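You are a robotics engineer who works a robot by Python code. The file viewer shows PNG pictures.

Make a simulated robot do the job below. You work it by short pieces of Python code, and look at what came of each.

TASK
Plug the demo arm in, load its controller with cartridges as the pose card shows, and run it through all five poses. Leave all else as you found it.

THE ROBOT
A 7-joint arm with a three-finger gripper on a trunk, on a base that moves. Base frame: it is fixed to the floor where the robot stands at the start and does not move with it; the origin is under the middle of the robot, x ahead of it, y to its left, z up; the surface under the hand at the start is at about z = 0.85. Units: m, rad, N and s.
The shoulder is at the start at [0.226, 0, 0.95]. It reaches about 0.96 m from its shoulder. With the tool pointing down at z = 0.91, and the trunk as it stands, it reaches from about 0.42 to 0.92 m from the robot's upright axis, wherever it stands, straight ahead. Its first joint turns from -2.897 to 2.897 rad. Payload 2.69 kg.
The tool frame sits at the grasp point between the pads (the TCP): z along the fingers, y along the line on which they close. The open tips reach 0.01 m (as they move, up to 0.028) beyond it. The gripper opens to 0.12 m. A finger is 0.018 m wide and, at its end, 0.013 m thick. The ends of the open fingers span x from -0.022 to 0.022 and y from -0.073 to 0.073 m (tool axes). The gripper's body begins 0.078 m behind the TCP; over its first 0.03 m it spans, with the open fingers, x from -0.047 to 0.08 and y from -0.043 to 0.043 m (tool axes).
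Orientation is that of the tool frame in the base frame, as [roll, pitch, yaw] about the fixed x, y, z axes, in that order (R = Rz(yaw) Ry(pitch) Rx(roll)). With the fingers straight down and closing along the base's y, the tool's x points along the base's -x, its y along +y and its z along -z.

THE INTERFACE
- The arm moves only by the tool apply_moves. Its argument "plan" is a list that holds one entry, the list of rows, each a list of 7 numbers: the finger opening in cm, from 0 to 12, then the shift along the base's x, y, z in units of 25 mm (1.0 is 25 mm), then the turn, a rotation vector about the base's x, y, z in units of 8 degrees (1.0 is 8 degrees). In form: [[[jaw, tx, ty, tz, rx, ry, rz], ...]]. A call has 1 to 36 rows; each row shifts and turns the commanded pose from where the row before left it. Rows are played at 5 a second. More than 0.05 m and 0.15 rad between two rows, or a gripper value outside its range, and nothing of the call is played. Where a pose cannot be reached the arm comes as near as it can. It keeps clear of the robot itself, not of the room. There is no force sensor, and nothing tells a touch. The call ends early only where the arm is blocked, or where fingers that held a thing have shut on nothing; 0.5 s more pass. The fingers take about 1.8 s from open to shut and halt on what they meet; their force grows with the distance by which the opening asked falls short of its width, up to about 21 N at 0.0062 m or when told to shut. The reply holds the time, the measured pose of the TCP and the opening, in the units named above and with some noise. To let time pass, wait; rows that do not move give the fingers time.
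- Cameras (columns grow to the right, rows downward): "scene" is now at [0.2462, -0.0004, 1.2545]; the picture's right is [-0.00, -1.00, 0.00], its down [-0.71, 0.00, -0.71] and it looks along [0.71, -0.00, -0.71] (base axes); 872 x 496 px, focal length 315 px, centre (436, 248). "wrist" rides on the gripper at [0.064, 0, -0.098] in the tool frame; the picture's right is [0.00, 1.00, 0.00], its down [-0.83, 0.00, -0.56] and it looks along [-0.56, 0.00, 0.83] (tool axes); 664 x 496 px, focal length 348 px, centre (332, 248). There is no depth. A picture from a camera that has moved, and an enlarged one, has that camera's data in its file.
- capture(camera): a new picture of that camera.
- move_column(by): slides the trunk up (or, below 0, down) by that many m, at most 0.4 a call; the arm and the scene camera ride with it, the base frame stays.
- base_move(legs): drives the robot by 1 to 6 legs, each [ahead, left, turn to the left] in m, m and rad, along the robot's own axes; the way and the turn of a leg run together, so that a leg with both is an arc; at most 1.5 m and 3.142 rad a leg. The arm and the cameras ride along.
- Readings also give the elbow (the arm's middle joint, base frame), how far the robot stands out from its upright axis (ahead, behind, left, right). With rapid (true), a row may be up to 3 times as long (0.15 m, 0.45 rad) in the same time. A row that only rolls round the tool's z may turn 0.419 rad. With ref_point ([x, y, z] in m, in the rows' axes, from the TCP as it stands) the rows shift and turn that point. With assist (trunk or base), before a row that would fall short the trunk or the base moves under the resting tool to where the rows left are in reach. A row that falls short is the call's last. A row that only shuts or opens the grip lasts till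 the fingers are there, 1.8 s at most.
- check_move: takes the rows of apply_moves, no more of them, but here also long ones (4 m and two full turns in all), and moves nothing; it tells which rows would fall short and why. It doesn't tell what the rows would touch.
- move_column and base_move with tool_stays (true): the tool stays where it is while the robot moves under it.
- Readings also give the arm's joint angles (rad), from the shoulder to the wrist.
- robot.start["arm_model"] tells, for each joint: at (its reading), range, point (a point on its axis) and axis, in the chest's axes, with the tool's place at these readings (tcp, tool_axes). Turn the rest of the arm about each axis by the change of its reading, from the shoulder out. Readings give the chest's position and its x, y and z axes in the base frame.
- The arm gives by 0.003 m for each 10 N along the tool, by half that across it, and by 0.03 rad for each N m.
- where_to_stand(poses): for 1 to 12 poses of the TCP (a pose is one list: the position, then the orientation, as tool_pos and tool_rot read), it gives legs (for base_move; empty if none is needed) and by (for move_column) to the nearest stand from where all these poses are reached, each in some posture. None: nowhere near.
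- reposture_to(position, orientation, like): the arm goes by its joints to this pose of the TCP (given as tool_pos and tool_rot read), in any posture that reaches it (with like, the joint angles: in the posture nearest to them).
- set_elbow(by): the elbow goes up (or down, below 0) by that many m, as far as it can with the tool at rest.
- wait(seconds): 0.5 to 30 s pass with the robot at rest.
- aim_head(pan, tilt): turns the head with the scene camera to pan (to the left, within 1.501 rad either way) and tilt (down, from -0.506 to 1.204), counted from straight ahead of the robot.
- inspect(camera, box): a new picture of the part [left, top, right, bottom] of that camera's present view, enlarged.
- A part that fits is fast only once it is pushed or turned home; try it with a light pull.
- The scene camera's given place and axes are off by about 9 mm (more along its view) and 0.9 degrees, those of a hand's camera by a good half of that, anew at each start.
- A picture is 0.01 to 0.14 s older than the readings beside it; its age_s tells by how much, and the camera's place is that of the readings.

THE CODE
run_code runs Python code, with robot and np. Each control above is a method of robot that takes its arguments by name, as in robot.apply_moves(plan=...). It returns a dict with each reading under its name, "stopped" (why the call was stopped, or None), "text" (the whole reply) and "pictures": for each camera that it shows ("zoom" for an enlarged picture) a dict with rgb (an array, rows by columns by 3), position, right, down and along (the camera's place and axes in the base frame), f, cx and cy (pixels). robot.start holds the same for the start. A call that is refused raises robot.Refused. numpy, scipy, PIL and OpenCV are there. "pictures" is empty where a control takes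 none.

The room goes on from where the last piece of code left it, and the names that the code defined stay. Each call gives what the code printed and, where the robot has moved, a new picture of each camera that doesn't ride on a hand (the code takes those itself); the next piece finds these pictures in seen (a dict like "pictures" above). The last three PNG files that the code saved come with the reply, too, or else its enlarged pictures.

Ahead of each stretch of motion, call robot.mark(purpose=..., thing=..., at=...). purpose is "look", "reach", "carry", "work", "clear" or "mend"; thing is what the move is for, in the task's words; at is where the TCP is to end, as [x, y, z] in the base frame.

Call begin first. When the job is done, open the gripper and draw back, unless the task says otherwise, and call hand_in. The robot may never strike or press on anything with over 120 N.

Request:
begin()

```text
The code runs in /workdir/runs/start0.
clock: 0.0
tool_pos: [0.5263, 0.2303, 1.1026]
tool_rot: [3.14, 0.001, -3.141]
finger_gap: 0.12
joint angles: [0.403, 2.152, -0.976, 1.644, -0.871, 2.011, -1.553]
elbow: [0.5032, -0.0858, 1.1655]
trunk travel left (down, up): [-0.527, 0.086]
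robot x, y, heading: [-0.0006, 0.0005, 0.004]
stands out: [0.592, 0.306, 0.311, 0.306]
chest position: [0.1263, 0.0009, 0.9498]
chest axes: [[1.0, 0.0, 0.0], [0.0, 1.0, 0.0], [0.0, 0.0, 1.0]]
head pan, tilt: [-0.003, 0.787]
at 0 s; pictures: scene
```

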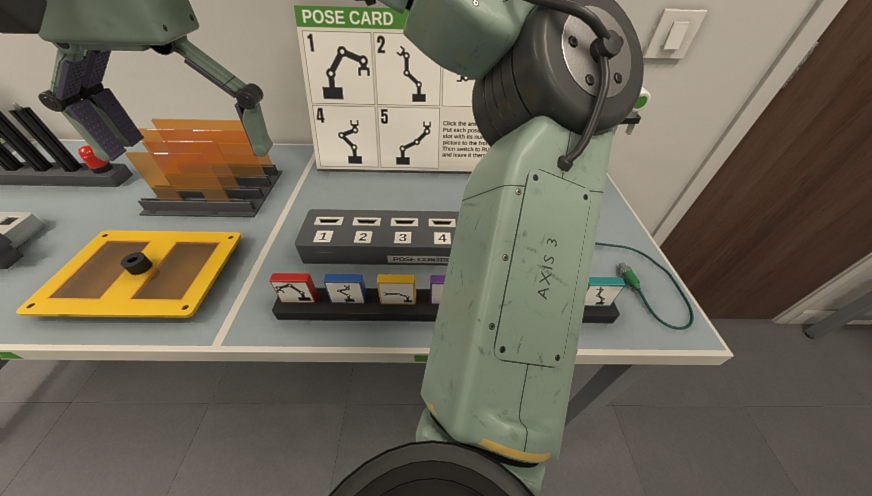

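```python
print({k:v for k,v in robot.start.items() if k not in ('pictures',)})
from PIL import Image
def save(p,name):
    Image.fromarray(p['rgb']).save(name)
r=robot.capture(camera='wrist')
print({k:v for k,v in r['pictures']['wrist'].items() if k!='rgb'})
save(r['pictures']['wrist'],'w.png')
r=robot.inspect(camera='scene',box=[280,0,520,180])
save(r['pictures']['zoom'],'z1.png')
print({k:v for k,v in r['pictures']['zoom'].items() if k!='rgb'})
r=robot.inspect(camera='scene',box=[260,190,480,330])
save(r['pictures']['zoom'],'z2.png')
```

```text
{'stopped': None, 'text': 'clock: 0.0\ntool_pos: [0.5263, 0.2303, 1.1026]\ntool_rot: [3.14, 0.001, -3.141]\nfinger_gap: 0.12\njoint angles: [0.403, 2.152, -0.976, 1.644, -0.871, 2.011, -1.553]\nelbow: [0.5032, -0.0858, 1.1655]\ntrunk travel left (down, up): [-0.527, 0.086]\nrobot x, y, heading: [-0.0006, 0.0005, 0.004]\nstands out: [0.592, 0.306, 0.311, 0.306]\nchest position: [0.1263, 0.0009, 0.9498]\nchest axes: [[1.0, 0.0, 0.0], [0.0, 1.0, 0.0], [0.0, 0.0, 1.0]]\nhead pan, tilt: [-0.003, 0.787]', 'clock': 0.0, 'tool_pos': [0.5263, 0.2303, 1.1026], 'tool_rot': [3.14, 0.001, -3.141], 'finger_gap': 0.12, 'joint angles': [0.403, 2.152, -0.976, 1.644, -0.871, 2.011, -1.553], 'elbow': [0.5032, -0.0858, 1.1655], 'trunk travel left (down, up)': [-0.527, 0.086], 'robot x, y, heading': [-0.0006, 0.0005, 0.004], 'stands out': [0.592, 0.306, 0.311, 0.306], 'chest position': [0.1263, 0.0009, 0.9498], 'chest axes': [[1.0, 0.0, 0.0], [0.0, 1.0, 0.0], [0.0, 0.0, 1.0]], 'head pan, tilt': [-0.003, 0.787], 'arm_model': {'at': [0.40282, 2.15217, -0.97616, 1.64462, -0.87127, 2.00992, -1.55422], 'range': [[-2.86234, 2.86234], [-1.15192, 2.16421], [-2.56563, 2.56563], [0.03491, 2.56563], [-2.86234, 2.86234], [-2.00713, 2.00713], [-3.00197, 3.00197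]], 'point': [[0.1, 0.0, 0.1], [0.1, 0.0, 0.0], [0.183, -0.0354, 0.0593], [0.3782, -0.0868, 0.2142], [0.4036, 0.0082, 0.2839], [0.3999, 0.2296, 0.3882], [0.3999, 0.2297, 0.3182]], 'axis': [[0.0, 0.0, -1.0], [-0.392, -0.92, 0.0], [0.7688, -0.3276, 0.5492], [-0.6381, -0.337, 0.6923], [-0.0152, 0.9045, 0.4263], [-0.9999, -0.0169, 0.0002], [-0.0002, 0.0012, -1.0]], 'slides': [False, False, False, False, False, False, False], 'tcp': [0.3999, 0.2299, 0.1528], 'tool_axes': [[-1.0, -0.0002, 0.0002], [-0.0002, 1.0, 0.0012], [-0.0002, 0.0012, -1.0]]}}
{'position': array([0.4597, 0.2288, 1.2007]), 'right': array([-0.0049,  1.    ,  0.0022]), 'down': array([0.8313, 0.0028, 0.5558]), 'along': array([ 0.5557,  0.0046, -0.8313]), 'f': 348.1, 'cx': 332.0, 'cy': 248.0, 'age_s': 0.09}
{'position': array([ 2.4620e-01, -4.0000e-04,  1.2545e+00]), 'right': array([-0.0042, -1.    ,  0.    ]), 'down': array([-0.7089,  0.0029, -0.7053]), 'along': array([ 0.7053, -0.0029, -0.7089]), 'f': 867.0, 'cx': 535.2, 'cy': 683.4, 'age_s': 0.086}
at 0 s; pictures: w.png, z1.png, z2.png
```

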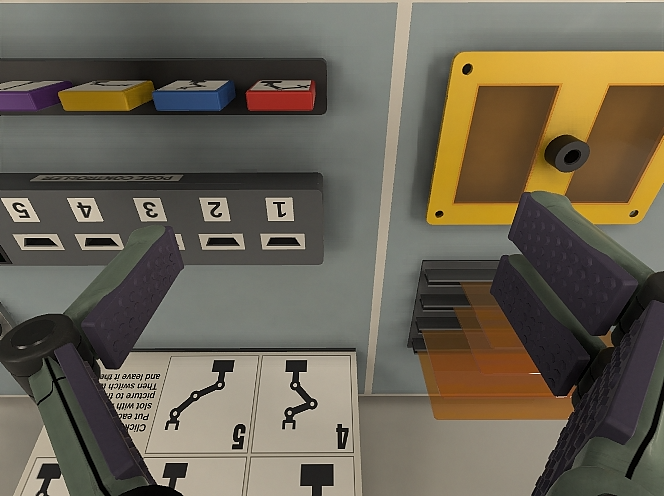

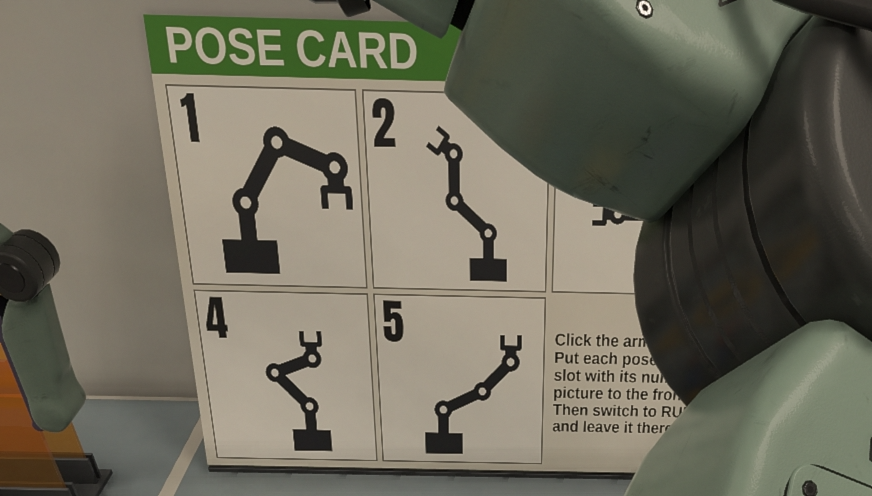

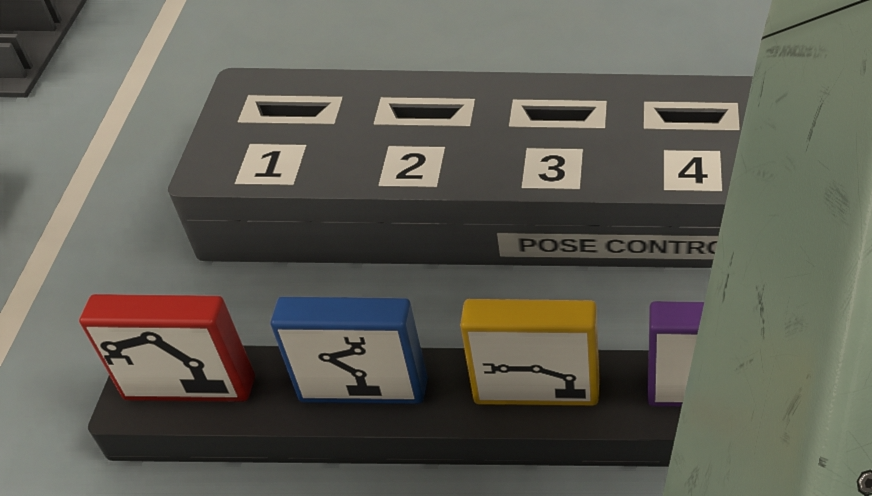

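```python
from scipy.spatial.transform import Rotation as Rot
from scipy.optimize import least_squares
np.set_printoptions(precision=4,suppress=True,linewidth=150)
AM=robot.start['arm_model']
q0=np.array(AM['at']);P=np.array(AM['point']);AX=np.array(AM['axis']);AX/=np.linalg.norm(AX,axis=1)[:,None];RNG=np.array(AM['range'])
def fk(q,chest=np.array([0.1263,0.0009,0.9498])):
    R=np.eye(3);t=np.zeros(3);pts=[]
    for i in range(7):
        pts.append(R@P[i]+t+chest)
        Ri=Rot.from_rotvec(AX[i]*(q[i]-q0[i])).as_matrix()
        ti=P[i]-Ri@P[i]
        t=R@ti+t;R=R@Ri
    return R@np.array(AM['tcp'])+t+chest, R@np.array(AM['tool_axes']).T, np.array(pts)
print(fk(q0)); print(fk(np.zeros(7)))
r=robot.inspect(camera='scene',box=[570,210,730,350]); save(r['pictures']['zoom'],'z1.png')
r=robot.inspect(camera='wrist',box=[0,330,250,496]); Image.fromarray(r['pictures']['zoom']['rgb'][::-1,::-1]).save('z2.png')
r=robot.inspect(camera='wrist',box=[0,30,340,290]); Image.fromarray(r['pictures']['zoom']['rgb'][::-1,::-1]).save('z3.png')
```

```text
(array([0.5262, 0.2308, 1.1026]), array([[-1.    , -0.0002, -0.0002],
       [-0.0002,  1.    ,  0.0012],
       [ 0.0002,  0.0012, -1.    ]]), array([[ 0.2263,  0.0009,  1.0498],
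       [ 0.2263,  0.0009,  0.9498],
       [ 0.3093, -0.0345,  1.0091],
       [ 0.5045, -0.0859,  1.164 ],
       [ 0.5299,  0.0091,  1.2337],
       [ 0.5262,  0.2305,  1.338 ],
       [ 0.5262,  0.2306,  1.268 ]]))
(array([ 0.2265,  0.0009, -0.0056]), array([[-1.    ,  0.    ,  0.0002],
       [ 0.    ,  1.    ,  0.    ],
       [-0.0002,  0.    , -1.    ]]), array([[0.2263, 0.0009, 1.0498],
       [0.2263, 0.0009, 0.9498],
       [0.2263, 0.0009, 0.8418],
       [0.2616, 0.0009, 0.5898],
       [0.2263, 0.0008, 0.4746],
       [0.2264, 0.0009, 0.2298],
       [0.2264, 0.0009, 0.1598]]))
at 0 s; pictures: z1.png, z2.png, z3.png
```

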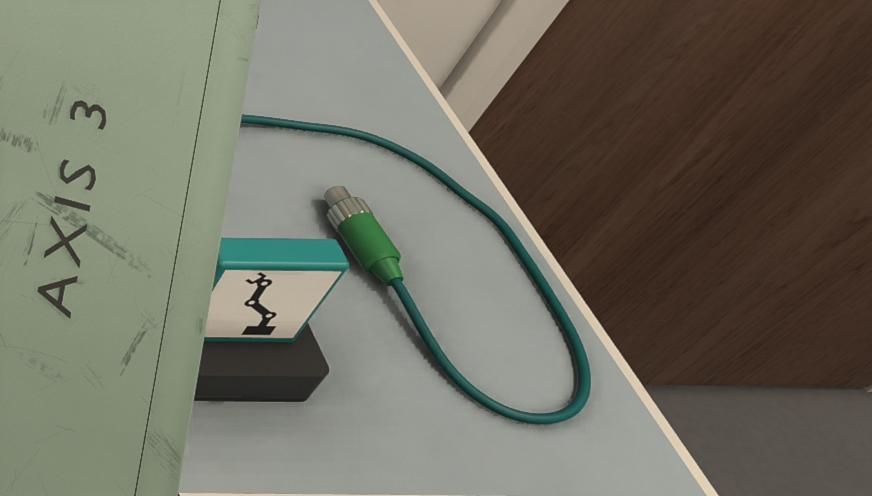

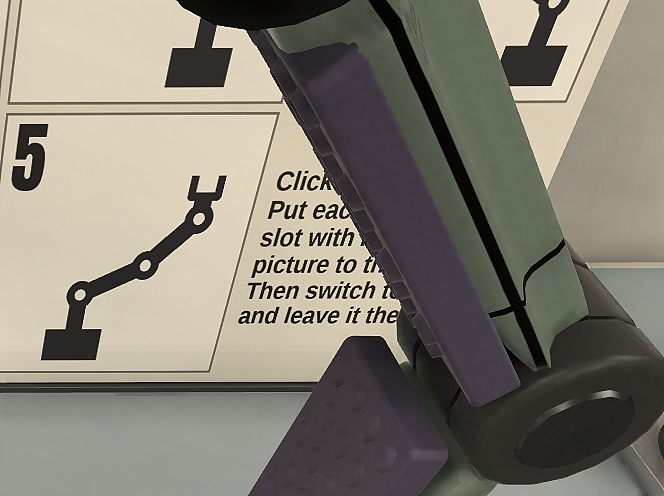

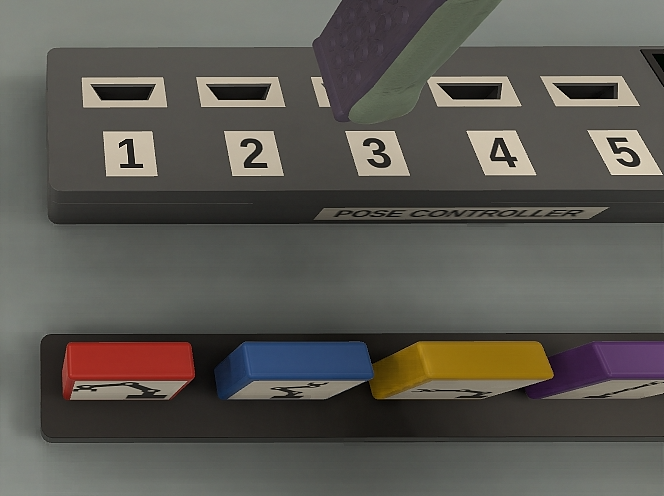

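```python
def ray(p,u,v):
    d=np.array(p['along'])+np.array(p['right'])*(u-p['cx'])/p['f']+np.array(p['down'])*(v-p['cy'])/p['f']
    return np.array(p['position']),d/np.linalg.norm(d)
def hit(p,u,v,z):
    o,d=ray(p,u,v);return o+d*(z-o[2])/d[2]
def proj(p,X):
    d=np.array(X)-np.array(p['position']);w=d@np.array(p['along'])
    return np.stack([p['cx']+p['f']*(d@np.array(p['right']))/w,p['cy']+p['f']*(d@np.array(p['down']))/w],-1)
def tri(obs):
    A=np.zeros((3,3));b=np.zeros(3);rs=[ray(*o) for o in obs]
    for o,d in rs:
        M=np.eye(3)-np.outer(d,d);A+=M;b+=M@o
    X=np.linalg.solve(A,b)
    return X,[round(float(np.linalg.norm(np.cross(X-o,d))),4) for o,d in rs]
LOG={}
def shot(cam,name,box=None,flip=0):
    r=robot.capture(camera=cam) if box is None else robot.inspect(camera=cam,box=[int(b) for b in box])
    p=r['pictures'][cam if box is None else 'zoom']
    p['tool_pos']=r.get('tool_pos');p['tool_rot']=r.get('tool_rot')
    LOG[name]=p
    Image.fromarray(np.rot90(p['rgb'],flip)).save(name+'.png');return p
S0=shot('scene','s0');W0=shot('wrist','w0')
S0a=shot('scene','s0a',[260,190,480,330]);W0a=shot('wrist','w0a',[0,30,340,290]);S0b=shot('scene','s0b',[570,210,730,350])
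print(W0['tool_pos'])
print(hit(S0,628,275,0.86))
print(tri([(S0,329,221),(W0,283,241)]), tri([(S0,323,237),(W0,279,209)]), tri([(S0,217,346),(W0,404,2)]))
cur_p=np.array(robot.start['tool_pos']);cur_R=Rot.from_euler('xyz',robot.start['tool_rot']);cur_j=12.0
n=14
rows=[[12,(0.50-0.5263)/n/0.025,(-0.33-0.2303)/n/0.025,(1.08-1.1026)/n/0.025,0,0,0]]*n
print(robot.check_move(plan=[rows])['text'])
```

```text
None
[ 0.5753 -0.3147  0.86  ]
(array([0.6494, 0.1796, 0.91  ]), [0.0036, 0.0036]) (array([0.6121, 0.1795, 0.9102]), [0.0019, 0.0019]) (array([0.4497, 0.2867, 0.8687]), [0.0016, 0.0016])
would fall short: row 6, 7, 8, 9, 10, 11, 12, 13, 14 (row 6: the arm would meet the robot's body; short by 0.004 m and 0.0 rad; another posture of the arm reaches the last pose; with assist the robot looks for a place from which the rows are in reach)
at 0 s; pictures: scene, s0a.png, w0a.png, s0b.png
```

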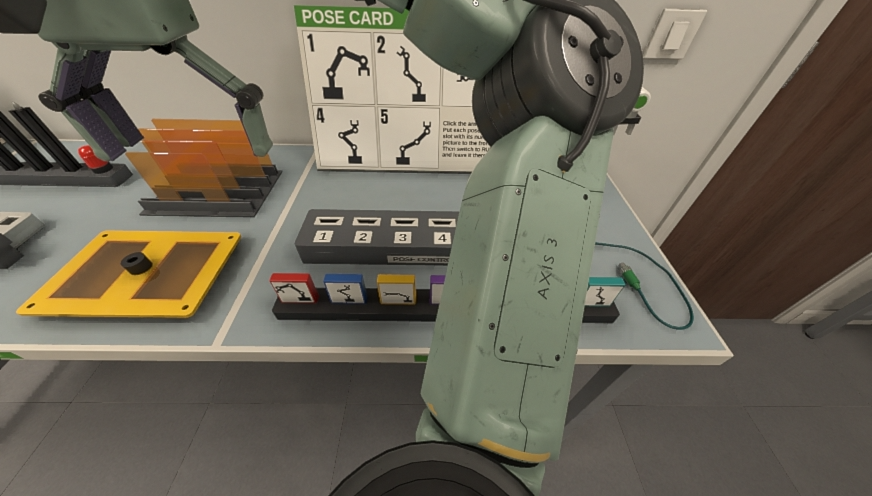

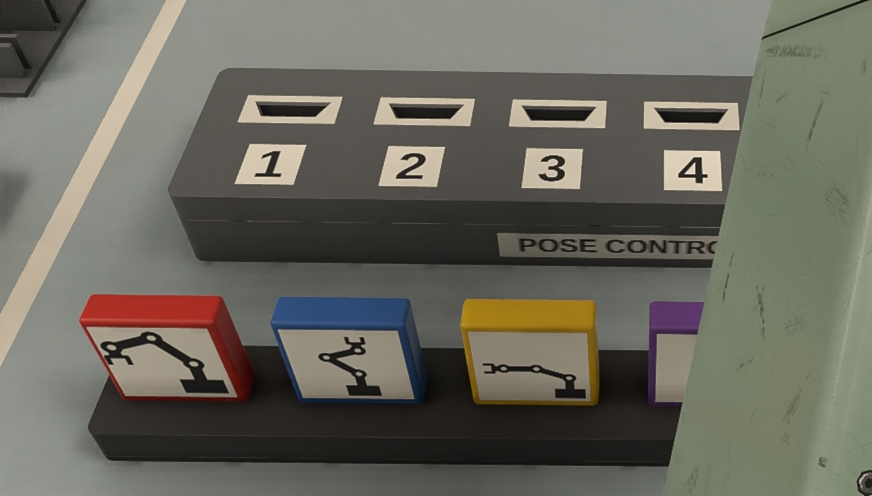

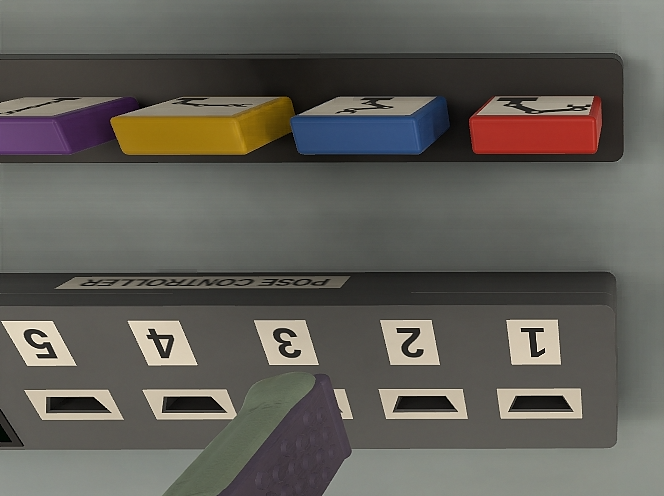

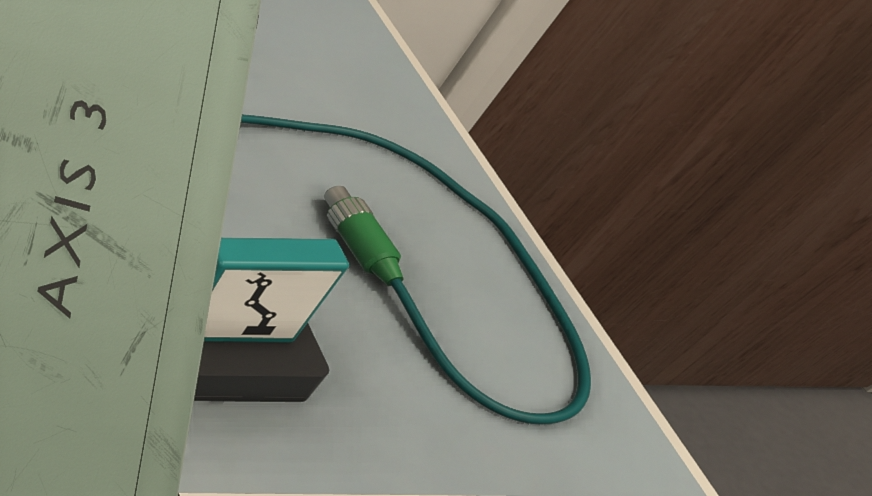

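```python
from scipy.interpolate import PchipInterpolator, CubicSpline
from scipy.spatial.transform import Slerp
class St: pass
st=St(); st.p=np.array(robot.start['tool_pos']); st.R=Rot.from_euler('xyz',robot.start['tool_rot']); st.j=12.0; st.r=robot.start
DOWN=Rot.from_matrix(np.diag([-1.,1,-1]))
def ori(yaw=0,tilt=(0,0,0)):
    return Rot.from_rotvec(np.radians(tilt))*Rot.from_euler('z',yaw,degrees=True)*DOWN
def plan(wps,step=0.035,astep=0.12,ease=True,p0=None,R0=None,j0=None):
    """wps: list of (pos,R or None,jaw or None). smooth path through them"""
    ps=[st.p if p0 is None else np.array(p0)];Rs=[st.R if R0 is None else R0];js=[st.j if j0 is None else j0]
    for p,R,j in wps:
        ps.append(np.array(p,float));Rs.append(Rs[-1] if R is None else R);js.append(js[-1] if j is None else j)
    ps=np.array(ps)
    c=[max(np.linalg.norm(ps[i+1]-ps[i])/step,(Rs[i+1]*Rs[i].inv()).magnitude()/astep,1e-3) for i in range(len(wps))]
    s=np.r_[0,np.cumsum(c)]
    f=PchipInterpolator(s,ps);sl=Slerp(s,Rot.concatenate(Rs))
    n=max(1,int(np.ceil(s[-1]-1e-6)))+(2 if ease and s[-1]>2 else 0)
    while True:
        w=np.ones(n)
        if ease and n>=4: w[0]=w[-1]=0.35;w[1]=w[-2]=0.75
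        u=np.clip(np.r_[0,np.cumsum(w)]/w.sum()*s[-1],0,s[-1])
        Pp=f(u);RR=sl(u);J=np.interp(u,s,js)
        dp=np.diff(Pp,axis=0);dr=np.array([(RR[i+1]*RR[i].inv()).as_rotvec() for i in range(n)])
        if np.linalg.norm(dp,axis=1).max()<0.049 and np.linalg.norm(dr,axis=1).max()<0.148:break
        n+=1
    rows=[[float(J[i+1]),*map(float,dp[i]/0.025),*map(float,np.degrees(dr[i])/8)] for i in range(n)]
    return rows,ps[-1],Rs[-1],js[-1]
def check(wps,**k):
    rows,*_=plan(wps,**k);t=robot.check_move(plan=[rows])['text'];print(len(rows),t);return t
def report(r):
    st.r=r
    st.mp=np.array(r['tool_pos']);st.mR=Rot.from_euler('xyz',r['tool_rot'])
    print('t',r['clock'],'pos',st.mp,'err mm',((st.mp-st.p)*1000).round(1),'rot err deg',np.degrees((st.mR*st.R.inv()).as_rotvec()).round(2),'gap',r['finger_gap'],'stopped',r['stopped'])
    print('   q',r['joint angles'],'elbow',r['elbow'],'chest',r['chest position'])
def go(wps,**k):
    rows,p,R,j=plan(wps,**k)
    for i in range(0,len(rows),36):
        r=robot.apply_moves(plan=[rows[i:i+36]])
        if r['stopped']:break
    st.p,st.R,st.j=p,R,j
    report(r)
    if r['stopped']:
        print(r['text']);st.p=st.mp.copy();st.R=st.mR
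    return r
def grip(j):
    r=robot.apply_moves(plan=[[[j,0,0,0,0,0,0]]]);st.j=j;report(r);return r
st.mp=st.p.copy();st.mR=st.R
def shot(cam,name,box=None,flip=0,sv=True):
    r=robot.capture(camera=cam) if box is None else robot.inspect(camera=cam,box=[int(b) for b in box])
    p=r['pictures'][cam if box is None else 'zoom']
    p['tp']=st.mp.copy();p['tR']=st.mR;p['cam']=cam
    LOG[name]=p
    if sv: Image.fromarray(np.rot90(p['rgb'],flip)).save(name+'.png')
    return p
for xm in (0.56,0.58,0.6):
    check([((xm,0,1.08),ori(0),None),((0.52,-0.33,1.06),ori(0),None)],step=0.04)
```

```text
17 would fall short: row 9, 10, 11, 12, 13, 14, 15, 16, 17 (row 9: the arm would meet the robot's body; short by 0.005 m and 0.0 rad; another posture of the arm reaches the last pose; with assist the robot looks for a place from which the rows are in reach)
17 would fall short: row 10, 11, 12, 13, 14, 15, 16, 17 (row 10: the arm would meet the robot's body; short by 0.027 m and 0.0 rad; another posture of the arm reaches the last pose; with assist the robot looks for a place from which the rows are in reach)
17 would fall short: row 10, 11, 12, 13, 14, 15, 16, 17 (row 10: the arm would meet the robot's body; short by 0.008 m and 0.0 rad; another posture of the arm reaches the last pose; with assist the robot looks for a place from which the rows are in reach)
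at 0 s; pictures: scene
```

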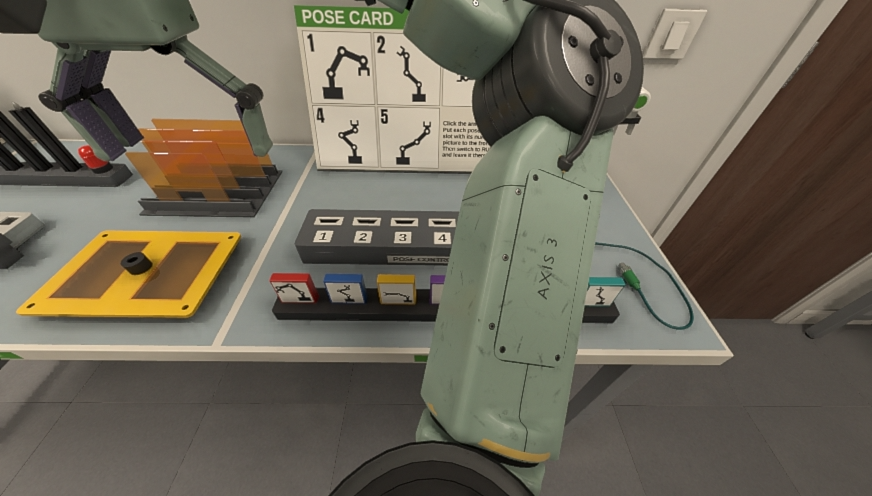

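```python
def pose(p,R): return [*map(float,p),*map(float,R.as_euler('xyz'))]
for xm,z in ((0.56,1.0),(0.62,1.0),(0.66,1.03)):
    check([((xm,0.05,z),ori(0),None),((0.575,-0.315,z),ori(0),None)],step=0.04)
    check([((xm,0.05,z),ori(-20),None),((0.575,-0.315,z),ori(-45),None)],step=0.04)
poses=[pose((0.575,-0.315,0.865),ori(0)),pose((0.575,-0.315,1.0),ori(0)),pose((0.56,-0.15,0.88),ori(0)),pose((0.5,0.18,0.9),ori(90)),pose((0.5,-0.2,0.9),ori(90)),pose((0.5,0,0.9),ori(90)),pose((0.5,0,1.0),ori(90)),pose((0.65,0.18,0.94),ori(90))]
print(robot.where_to_stand(poses=poses)['text'])
```

```text
17 every row is in reach
17 every row is in reach
17 every row is in reach
17 every row is in reach
18 every row is in reach
18 every row is in reach
legs: []
by: 0.0
at 0 s; pictures: scene
```

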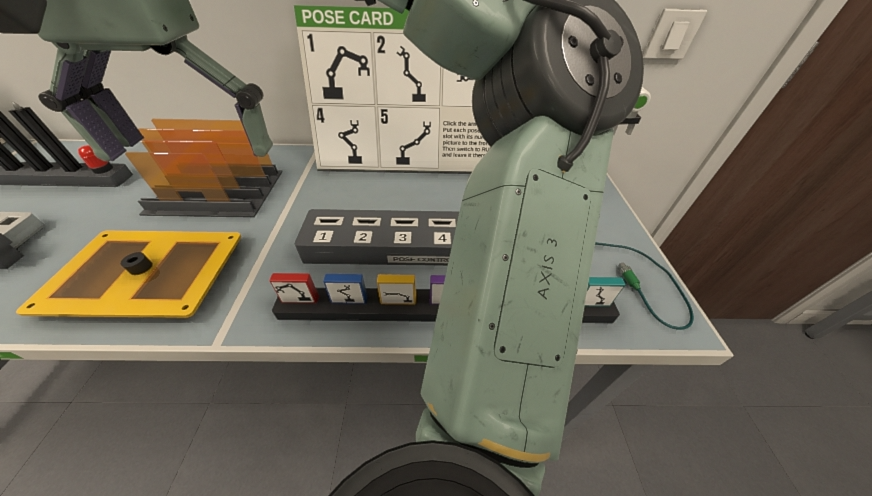

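```python
w=[((0.555,0.03,1.01),ori(0),None)]
check(w+[((0.56,-0.315,1.0),ori(0),None)],step=0.04)
robot.mark(purpose='reach',thing="demo arm's plug",at=[0.575,-0.315,0.865])
r=go(w)
S1=shot('scene','s1',sv=False);W1=shot('wrist','w1',flip=2)
```

```text
17 every row is in reach
t 2.3 pos [0.5548 0.0305 1.0097] err mm [-0.2  0.5 -0.3] rot err deg [ 0.09 -0.06  0.09] gap 0.12 stopped None
   q [1.051, 1.946, -0.929, 2.018, -0.916, 1.922, -1.929] elbow [0.4145, -0.2702, 1.104] chest [0.1259, 0.0, 0.9488]
at 2 s; pictures: scene, w1.png
```

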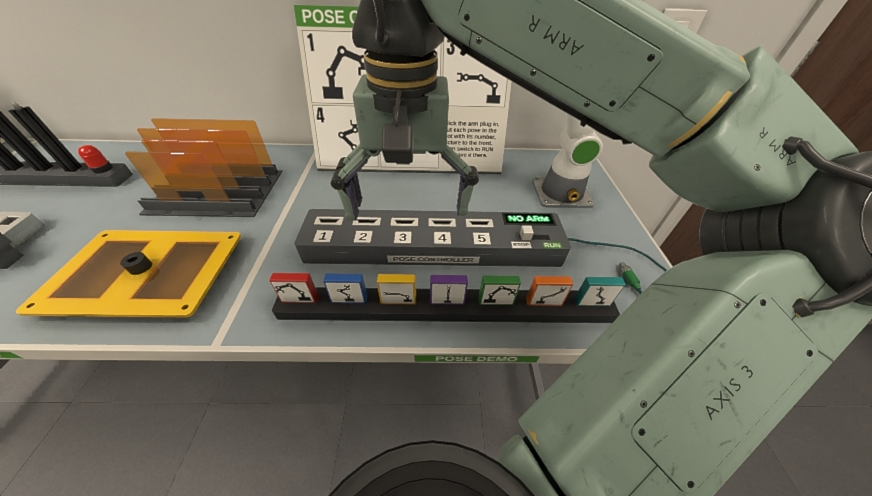

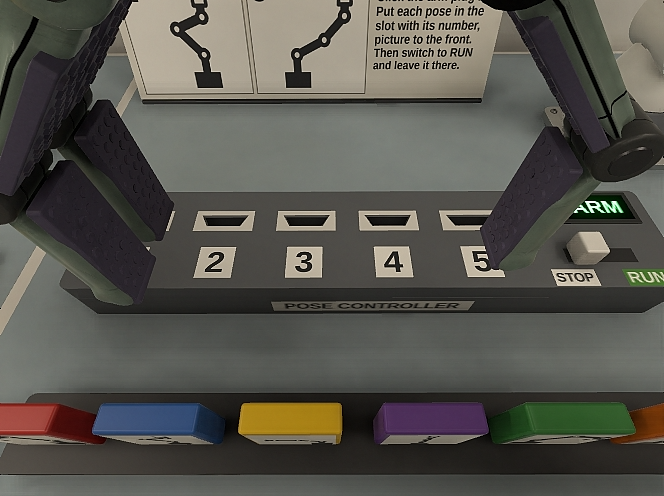

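```python
shot('scene','s1a',[420,260,640,335]);shot('scene','s1b',[520,130,620,215]);shot('scene','s1c',[400,40,560,180])
```

```text
at 2 s; pictures: s1a.png, s1b.png, s1c.png
```

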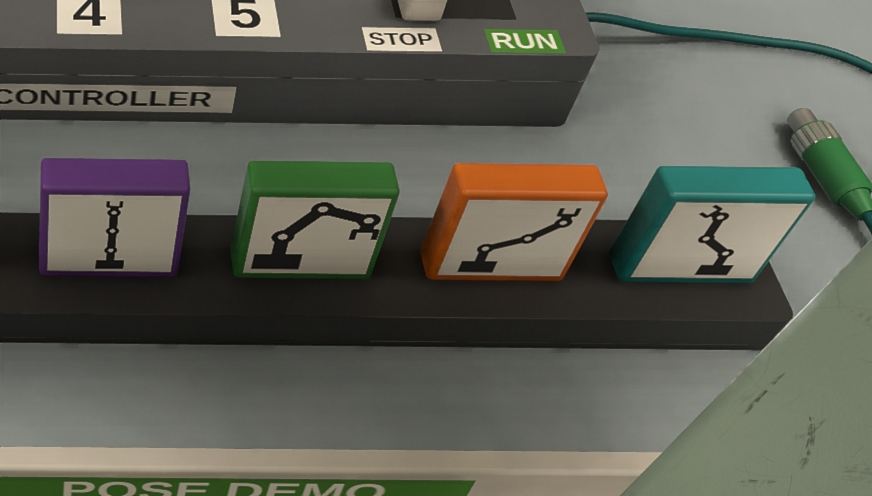

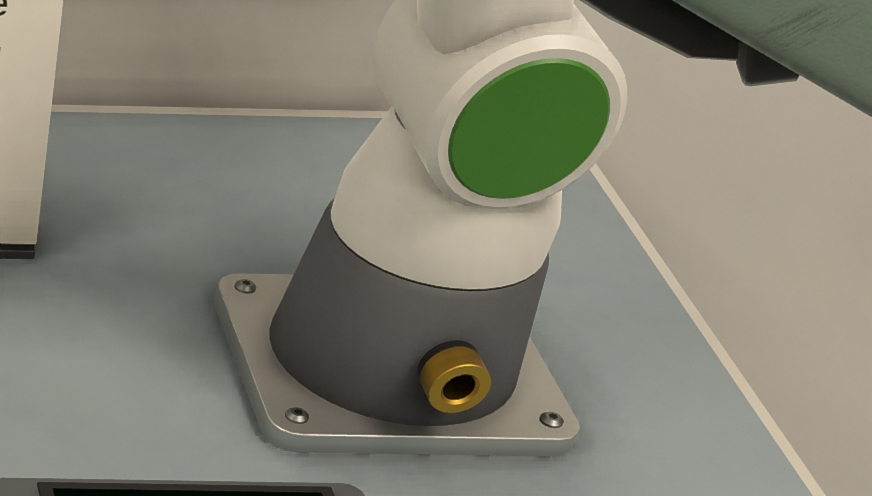

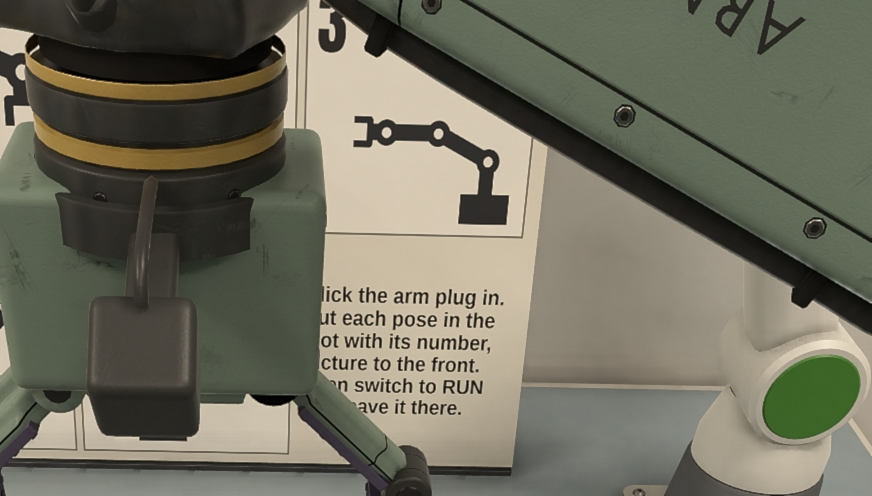

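```python
def wz(name,box,sv=True):
    # box given in the upright (180 deg turned) picture
    l,t,r_,b=box
    return shot('wrist',name,[664-r_,496-b,664-l,496-t],flip=2,sv=sv)
wz('w1a',[180,180,430,320]);wz('w1b',[530,180,664,320]);wz('w1c',[220,370,500,496])
for k in ('w1a','w1b','w1c','s1a','s1b'): print(k,LOG[k]['rgb'].shape,LOG[k]['f'],LOG[k]['cx'],LOG[k]['cy'],LOG[k]['position'],LOG[k]['along'])
```

```text
w1a (496, 664, 3) 924.6 260.3 253.3 [0.4894 0.0297 1.1082] [ 0.5544  0.0043 -0.8323]
w1b (496, 664, 3) 1233.4 1176.2 255.1 [0.4894 0.0297 1.1082] [ 0.5544  0.0043 -0.8323]
w1c (496, 664, 3) 825.6 398.4 588.1 [0.4894 0.0297 1.1082] [ 0.5544  0.0043 -0.8323]
s1a (496, 872, 3) 1247.0 63.4 51.8 [ 0.2463 -0.0003  1.2539] [ 0.7052 -0.003  -0.709 ]
s1b (496, 872, 3) 1835.9 -345.9 688.6 [ 0.2463 -0.0003  1.2539] [ 0.7052 -0.003  -0.709 ]
at 2 s; pictures: w1a.png, w1b.png, w1c.png
```

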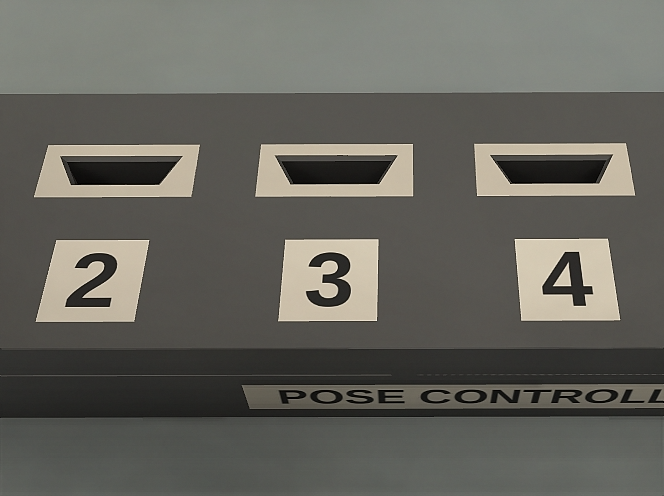

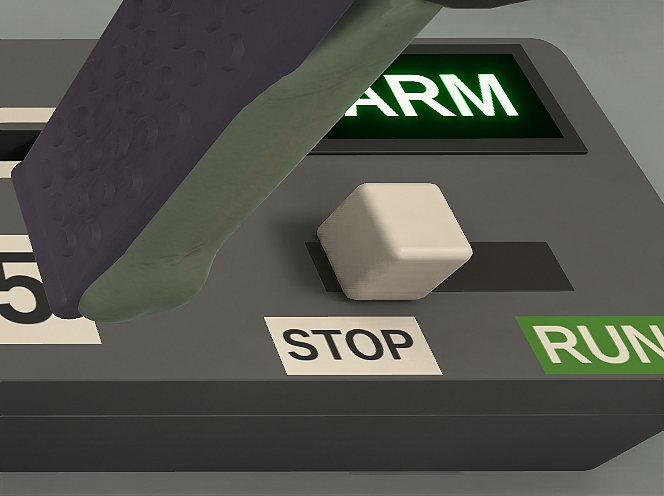

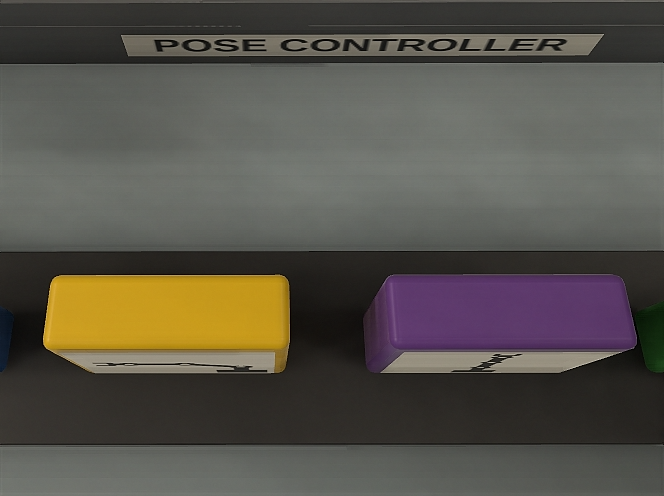

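```python
import time, cv2
def mosaic(cam,name,tiles=None):
    W,H=(664,496) if cam=='wrist' else (872,496)
    base=shot(cam,name+'_1x',sv=False)
    big=cv2.resize(base['rgb'],(W*4,H*4),interpolation=cv2.INTER_CUBIC)
    f=None
    for j in range(4):
        for i in range(4):
            if tiles is not None and (i,j) not in tiles: continue
            p=robot.inspect(camera=cam,box=[i*W//4,j*H//4,(i+1)*W//4,(j+1)*H//4])['pictures']['zoom']
            assert abs(p['cx']+i*W-2*W)<0.2 and abs(p['cy']+j*H-2*H)<0.2,(p['cx'],p['cy'],i,j)
            big[j*H:(j+1)*H,i*W:(i+1)*W]=p['rgb'];f=p['f']
    m=dict(base);m.update(rgb=big,f=f,cx=2.0*W,cy=2.0*H)
    LOG[name]=m;return m
t=time.time()
M1=mosaic('wrist','M1');print(time.time()-t,M1['f'])
N1=mosaic('scene','N1',tiles=[(i,j) for i in (1,2) for j in (0,1,2)]);print(time.time()-t,N1['f'])
def crop(m,box,name,scale=1,flip=0,marks=None):
    l,t,r_,b=[int(x) for x in box]
    im=np.array(Image.fromarray(m['rgb']).crop((l,t,r_,b)))
    im=cv2.resize(im,None,fx=scale,fy=scale,interpolation=cv2.INTER_CUBIC if scale>=1 else cv2.INTER_AREA)
    if marks is not None:
        for u,v in np.array(marks).reshape(-1,2):
            cv2.circle(im,(int(round(((u-l)*scale-0.5)*16)),int(round(((v-t)*scale-0.5)*16))),24,(255,0,255),-1,cv2.LINE_AA,4)
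    Image.fromarray(np.rot90(im,flip)).save(name+'.png')
crop(M1,(0,0,2656,1984),'a',0.5)
crop(N1,(1000,600,2616,1400),'b',1)
```

```text
5.267659425735474 1392.5
8.104655981063843 1258.5
at 2 s; pictures: a.png, b.png
```

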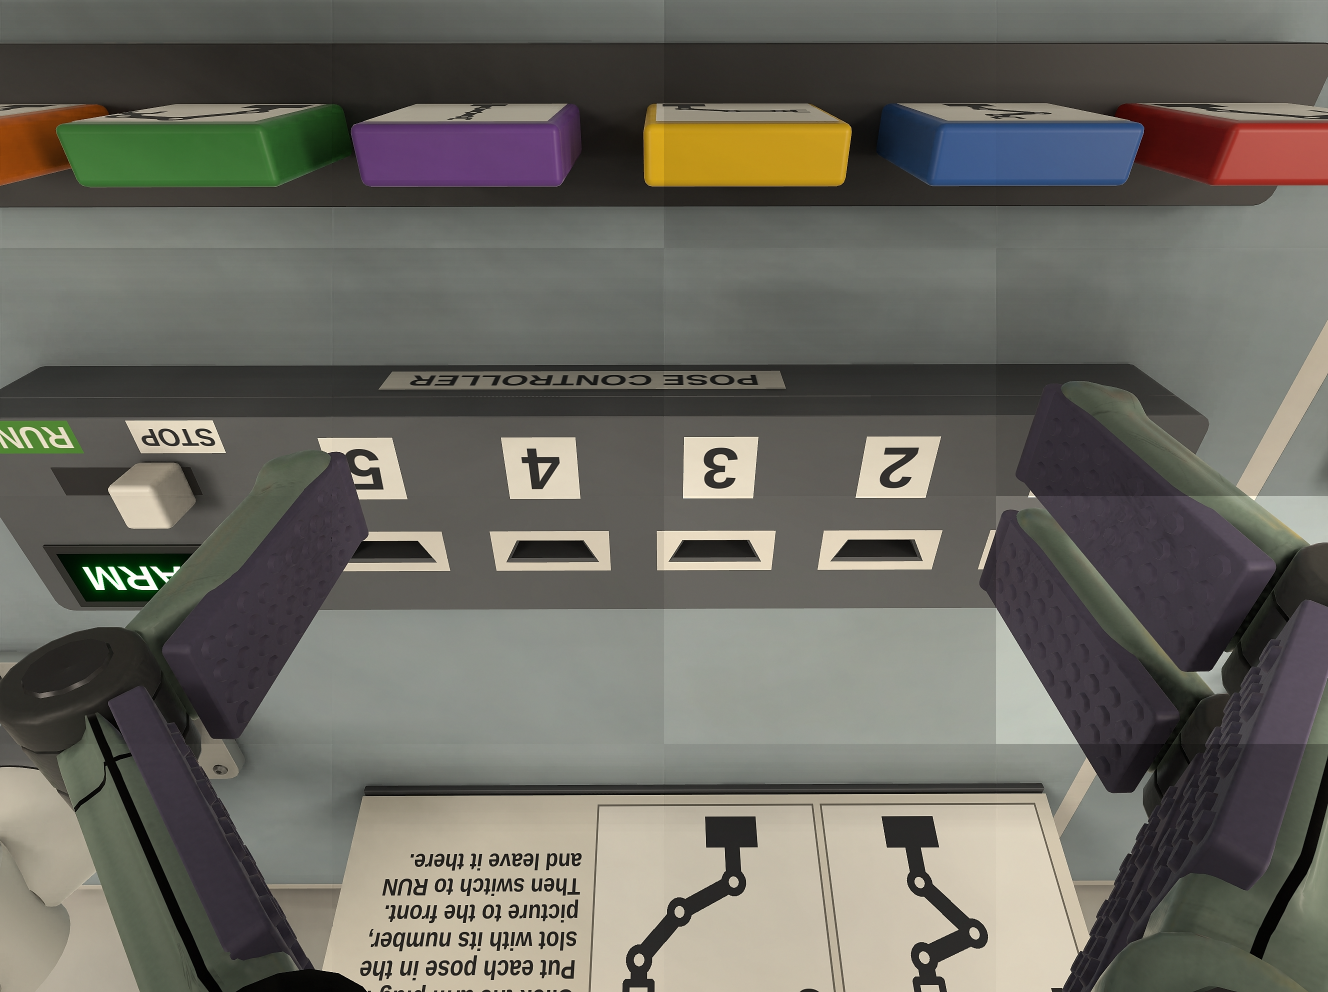

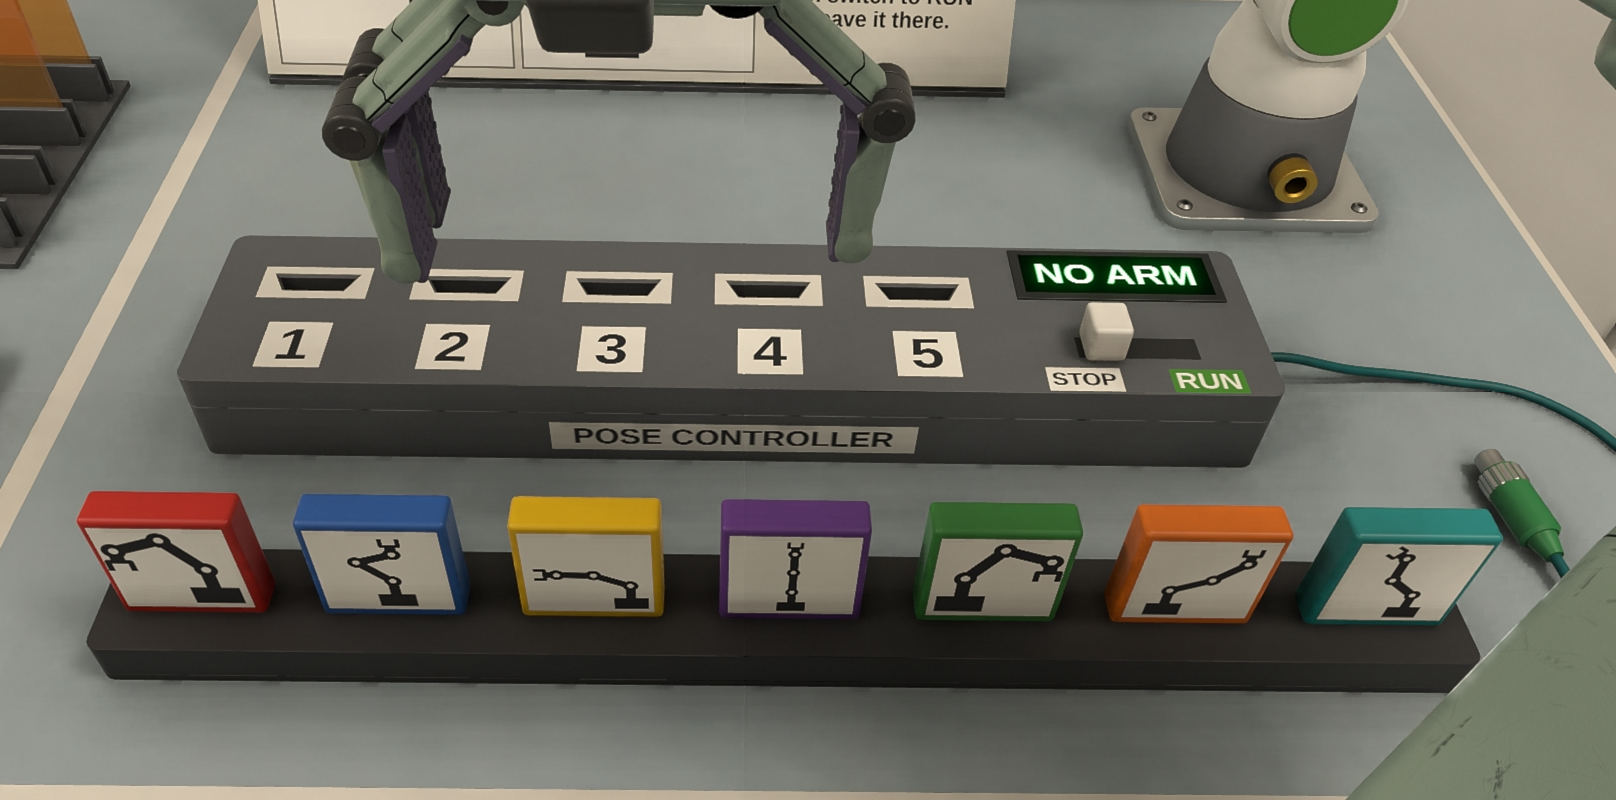

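```python
from scipy.ndimage import map_coordinates, gaussian_filter
def gray(p):
    if 'g' not in p: p['g']=gaussian_filter(p['rgb'].astype(np.float32).mean(2),0.7)
    return p['g']
def edge(p,a,b,w=6,n=25,sign=0,lo=0.15,hi=0.85,img=None):
    g=gray(p) if img is None else img
    a=np.array(a,float);b=np.array(b,float);d=(b-a)/np.linalg.norm(b-a);nn=np.array([-d[1],d[0]])
    s=np.arange(-w,w+0.01,0.25);pts=[]
    for t in np.linspace(lo,hi,n):
        c=a+(b-a)*t;xy=c+s[:,None]*nn-0.5
        v=map_coordinates(g,[xy[:,1],xy[:,0]],order=1);dv=np.gradient(v)
        dv=np.abs(dv) if sign==0 else dv*sign
        k=dv.argmax();m=(np.abs(s-s[k])<=1.6)&(dv>0.3*dv[k])
        if m.sum()==0: continue
        pts.append(c+nn*(s[m]*dv[m]).sum()/dv[m].sum())
    pts=np.array(pts);keep=np.ones(len(pts),bool)
    for it in range(4):
        c=pts[keep].mean(0);V=np.linalg.svd(pts[keep]-c)[2];res=(pts-c)@V[1]
        keep=np.abs(res)<=max(0.3,2*np.median(np.abs(res)))
    return np.r_[V[1],-V[1]@c],np.sqrt(np.mean(res**2)),pts[keep]
def quad(p,c,w=6):
    c=np.array(c,float)
    for ww in (w,min(w,2.5)):
        L=[];e=0
        for i in range(4):
            a,b=c[i],c[(i+1)%4];d=b-a;nn=np.array([-d[1],d[0]])
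            l,r_,_=edge(p,a,b,ww,sign=np.sign(nn@(c.mean(0)-a)));L.append(l);e=max(e,r_)
        c=np.array([np.cross(L[i-1],L[i]) for i in range(4)]);c=c[:,:2]/c[:,2:]
    return c,e
# corners order: far-left, far-right, near-right, near-left (as seen from robot)
sq={'f1':[(266,267),(375,268),(366,298),(256,297)],'f3':[(566,271),(673,273),(671,304),(562,302)],'f4':[(715,274),(821,275),(823,306),(715,304)],'f5':[(863,276),(969,277),(974,308),(866,306)],
'n1':[(267,321),(333,322),(321,368),(253,367)],'n2':[(424,324),(490,325),(483,370),(415,369)],'n3':[(581,326),(646,327),(644,373),(577,371)],'n4':[(737,328),(802,329),(803,375),(738,374)],'n5':[(893,331),(957,332),(963,377),(898,376)],'stop':[(1044,367),(1120,368),(1126,392),(1049,391)],'pc':[(549,422),(919,427),(915,453),(552,448)]}
OBS={}
for k,c in sq.items():
    c,e=quad(N1,np.array(c)+[1000,600],3.5);print(k,round(e,2),end='; ')
    for i in range(4):OBS['N1',k+'_%d'%i]=c[i]
mq={'f2':[(933,569),(818,569),(822,531),(942,530)],'f3':[(772,569),(657,570),(657,531),(776,531)],'f4':[(611,570),(496,570),(490,531),(609,531)],'n2':[(927,498),(856,498),(866,436),(941,436)],'n3':[(754,498),(683,498),(684,437),(759,437)],'n4':[(581,498),(509,499),(501,437),(576,437)],'stop':[(226,453),(138,453),(125,420),(214,420)],'pc':[(786,388),(379,389),(392,371),(780,370)]}
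print()
for k,c in mq.items():
    c,e=quad(M1,np.array(c)*2,5);print(k,round(e,2),end='; ')
    for i in range(4):OBS['M1',k+'_%d'%i]=c[i]
wq={'f1':[(582,419),(497,419),(500,389),(581,389)],'f2':[(468,419),(383,419),(380,389),(464,389)],'f4':[(239,419),(154,419),(143,389),(229,389)],'f5':[(124,419),(39,419),(25,389),(110,389)],'n1':[(561,365),(509,365),(507,320),(560,320)],'n2':[(440,365),(388,365),(380,320),(433,320)],'n3':[(319,365),(267,365),(254,320),(307,320)],'n4':[(198,365),(146,365),(128,320),(181,320)],'n5':[(77,365),(25,365),(2,320),(55,320)]}
print()
for k,c in wq.items():
    c,e=quad(W0a,np.array(c),3.5);print(k,round(e,2),end='; ')
    if e<0.4:
        for i in range(4):OBS['w0a',k+'_%d'%i]=c[i]
for p in (W0,W0a): p['tp']=np.array(robot.start['tool_pos']);p['tR']=Rot.from_euler('xyz',robot.start['tool_rot']);p['cam']='wrist'
for p in (S0,S0a,S0b): p['cam']='scene'
print()
for k in ['n2_0','n2_2','n3_0','n4_0','n4_2','f2_0','f2_2']:
    print(k,tri([(M1,*OBS['M1',k]),(W0a,*OBS['w0a',k])]), tri([(M1,*OBS['M1',k]),(N1,*OBS['N1',k])]) if ('N1',k) in OBS else '')
for p in (W0a,M1):
    Rc=np.array([p['right'],p['down'],p['along']]).T
    print(p['tR'].inv().apply(p['position']-p['tp']),p['tR'].inv().as_matrix()@Rc)
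print(hit(N1,2296,783,0.885),hit(N1,2165,828,0.85),hit(N1,2370,830,0.85))
```

```text
f1 0.11; f3 0.08; f4 0.11; f5 0.1; n1 0.08; n2 0.1; n3 0.08; n4 0.07; n5 0.09; stop 0.07; pc 0.09; 
f2 0.1; f3 0.08; f4 0.09; n2 0.05; n3 0.1; n4 0.09; stop 0.1; pc 0.07; 
f1 0.06; f2 0.06; f4 0.08; f5 0.09; n1 0.06; n2 0.04; n3 0.07; n4 0.08; n5 0.08; 
n2_0 (array([0.633 , 0.128 , 0.8934]), [0.0, 0.0]) (array([0.6208, 0.1223, 0.9143]), [0.0035, 0.0035])
n2_2 (array([0.607 , 0.1018, 0.8937]), [0.0, 0.0]) (array([0.5974, 0.0981, 0.9124]), [0.0025, 0.0025])
n3_0 (array([0.6334, 0.064 , 0.8933]), [0.0001, 0.0001]) (array([0.6163, 0.061 , 0.9189]), [0.0011, 0.0011])
n4_0 (array([ 0.634 , -0.0003,  0.8931]), [0.0001, 0.0001]) (array([0.6218, 0.0015, 0.9121]), [0.001, 0.001])
n4_2 (array([ 0.6081, -0.0266,  0.8932]), [0.0001, 0.0001]) (array([ 0.6022, -0.0245,  0.905 ]), [0.001, 0.001])
f2_0 (array([0.6677, 0.138 , 0.8929]), [0.0, 0.0]) 
f2_2 (array([0.6483, 0.0923, 0.8931]), [0.0, 0.0]) 
[ 0.0665 -0.0013 -0.0982] [[ 0.0043 -0.8319 -0.5549]
 [ 1.      0.0032  0.0029]
 [-0.0006 -0.555   0.8319]]
[ 0.0653 -0.0005 -0.0986] [[ 0.0032 -0.8329 -0.5536]
 [ 1.      0.0026  0.0021]
 [-0.0004 -0.5536  0.8329]]
[ 0.7581 -0.2759  0.885 ] [ 0.7675 -0.2215  0.85  ] [ 0.7654 -0.3275  0.85  ]
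at 2 s; pictures: none, as the robot has not moved
```

```python
CAL={'wrist':np.zeros(6),'scene':np.zeros(6)}
def cal(p,c=None):
    c=CAL[p['cam']] if c is None else c
    if 'Rc' not in p: p['Rc']=Rot.from_matrix(np.array([p['right'],p['down'],p['along']]).T).as_matrix()
    Rc=p['Rc'];R2=Rc@Rot.from_rotvec(c[3:]).as_matrix()
    q=dict(p);q.update(position=np.array(p['position'])+Rc@c[:3],right=R2[:,0],down=R2[:,1],along=R2[:,2]);return q
def BA(pose_sig=(0.0002,0.0004),verbose=True):
    global PT
    views=sorted({v for v,k in OBS});keys=sorted({k for v,k in OBS if sum((vv,k) in OBS for vv in views)>=2})
    X0=np.array([tri([(cal(LOG[v]),*OBS[v,k]) for v in views if (v,k) in OBS])[0] for k in keys])
    top=np.array([k[0] in 'fn' and k[1].isdigit() or k.startswith('stop') for k in keys])
    idx={v:[i for i,k in enumerate(keys) if (v,k) in OBS] for v in views};uv={v:np.array([OBS[v,keys[i]] for i in idx[v]]) for v in views}
    nv=len(views)
    def res(x,det=False):
        c={'wrist':x[:6],'scene':x[6:12]};X=x[13+6*nv:].reshape(-1,3);D=x[13:13+6*nv].reshape(-1,6);out=[]
        for j,v in enumerate(views):
            p=LOG[v];e=(proj(cal(p,c[p['cam']]+D[j]),X[idx[v]])-uv[v]).ravel();out.append(e/0.3)
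            if det:print(v,len(e)//2,'rms px',np.sqrt(np.mean(e**2)).round(2),(D[j]*1000).round(2))
        out+= [x[:3]/0.003,x[3:6]/0.006,x[6:9]/0.007,x[9:12]/0.012,(X[top,2]-x[12])/0.0002,(D[:,:3]/pose_sig[0]).ravel(),(D[:,3:]/pose_sig[1]).ravel()]
        return np.concatenate(out)
    s=least_squares(res,np.r_[CAL['wrist'],CAL['scene'],0.893,np.zeros(6*nv),X0.ravel()],x_scale=0.001,loss='soft_l1',f_scale=3)
    x=s.x;CAL['wrist']=x[:6];CAL['scene']=x[6:12];PT=dict(zip(keys,x[13+6*nv:].reshape(-1,3)))
    sd=np.sqrt(np.diag(np.linalg.inv(s.jac.T@s.jac)))
    if verbose:
        res(x,True);print('wrist',x[:6]*1000,sd[:6]*1000);print('scene',x[6:12]*1000,sd[6:12]*1000);print('ztop',x[12],sd[12])
    return x[12]
ztop=BA()
for k in ('f1','f2','f3','f4','f5','n1','n2','n3','n4','n5','stop','pc'):
    q=np.array([PT[k+'_%d'%i] for i in range(4)]);print(k,q.mean(0),np.linalg.norm(q-np.roll(q,-1,0),axis=1))
n1=cal(N1)
print('ctrl bottom',tri([(n1,2240,1066),(cal(M1),90,733)]))
print(hit(n1,2296,783,0.885),hit(n1,2165,828,0.85),hit(n1,2370,830,0.85))
P1=shot('scene','p1',[605,252,660,300]);P2=shot('scene','p2',[548,176,600,210])
```

```text
M1 32 rms px 0.07 [ 0.03 -0.02  0.08 -0.05  0.25  0.13]
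N1 44 rms px 0.15 [-0.   -0.    0.01 -0.01  0.02 -0.02]
w0a 36 rms px 0.08 [-0.04  0.02 -0.09  0.   -0.26 -0.11]
wrist [ -0.9457  -0.7672  -1.2766 -11.936   -3.0236   5.6558] [2.7997 2.7806 2.8352 2.2457 1.2027 1.7   ]
scene [ -5.3946  -2.929    8.1298 -11.4932  15.6994 -17.0152] [2.8918 2.8706 2.8773 2.1908 2.018  1.513 ]
ztop 0.8963408162483597 0.002865848345880133
f1 [0.6593 0.177  0.8963] [0.0456 0.0198 0.0456 0.0199]
f2 [0.6593 0.1131 0.8963] [0.0456 0.0196 0.0455 0.0196]
f3 [0.6593 0.0492 0.8963] [0.0456 0.0197 0.0456 0.0196]
f4 [ 0.6593 -0.0148  0.8963] [0.0456 0.0197 0.0456 0.0197]
f5 [ 0.6593 -0.0788  0.8963] [0.0457 0.0198 0.0458 0.0199]
n1 [0.6214 0.177  0.8964] [0.0261 0.0263 0.0261 0.0262]
n2 [0.6214 0.1131 0.8964] [0.026 0.026 0.026 0.026]
n3 [0.6214 0.0492 0.8964] [0.026  0.026  0.026  0.0261]
n4 [ 0.6214 -0.0148  0.8963] [0.026  0.026  0.0261 0.0261]
n5 [ 0.6214 -0.0787  0.8963] [0.0262 0.0262 0.0262 0.0261]
stop [ 0.6078 -0.1407  0.8964] [0.0301 0.013  0.0301 0.013 ]
pc [ 0.6001 -0.0008  0.8671] [0.1499 0.0163 0.1501 0.0167]
ctrl bottom (array([ 0.6   , -0.2138,  0.854 ]), [0.0001, 0.0001])
[ 0.7576 -0.2761  0.885 ] [ 0.7651 -0.2223  0.85  ] [ 0.7662 -0.3292  0.85  ]
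at 2 s; pictures: p1.png, p2.png
```

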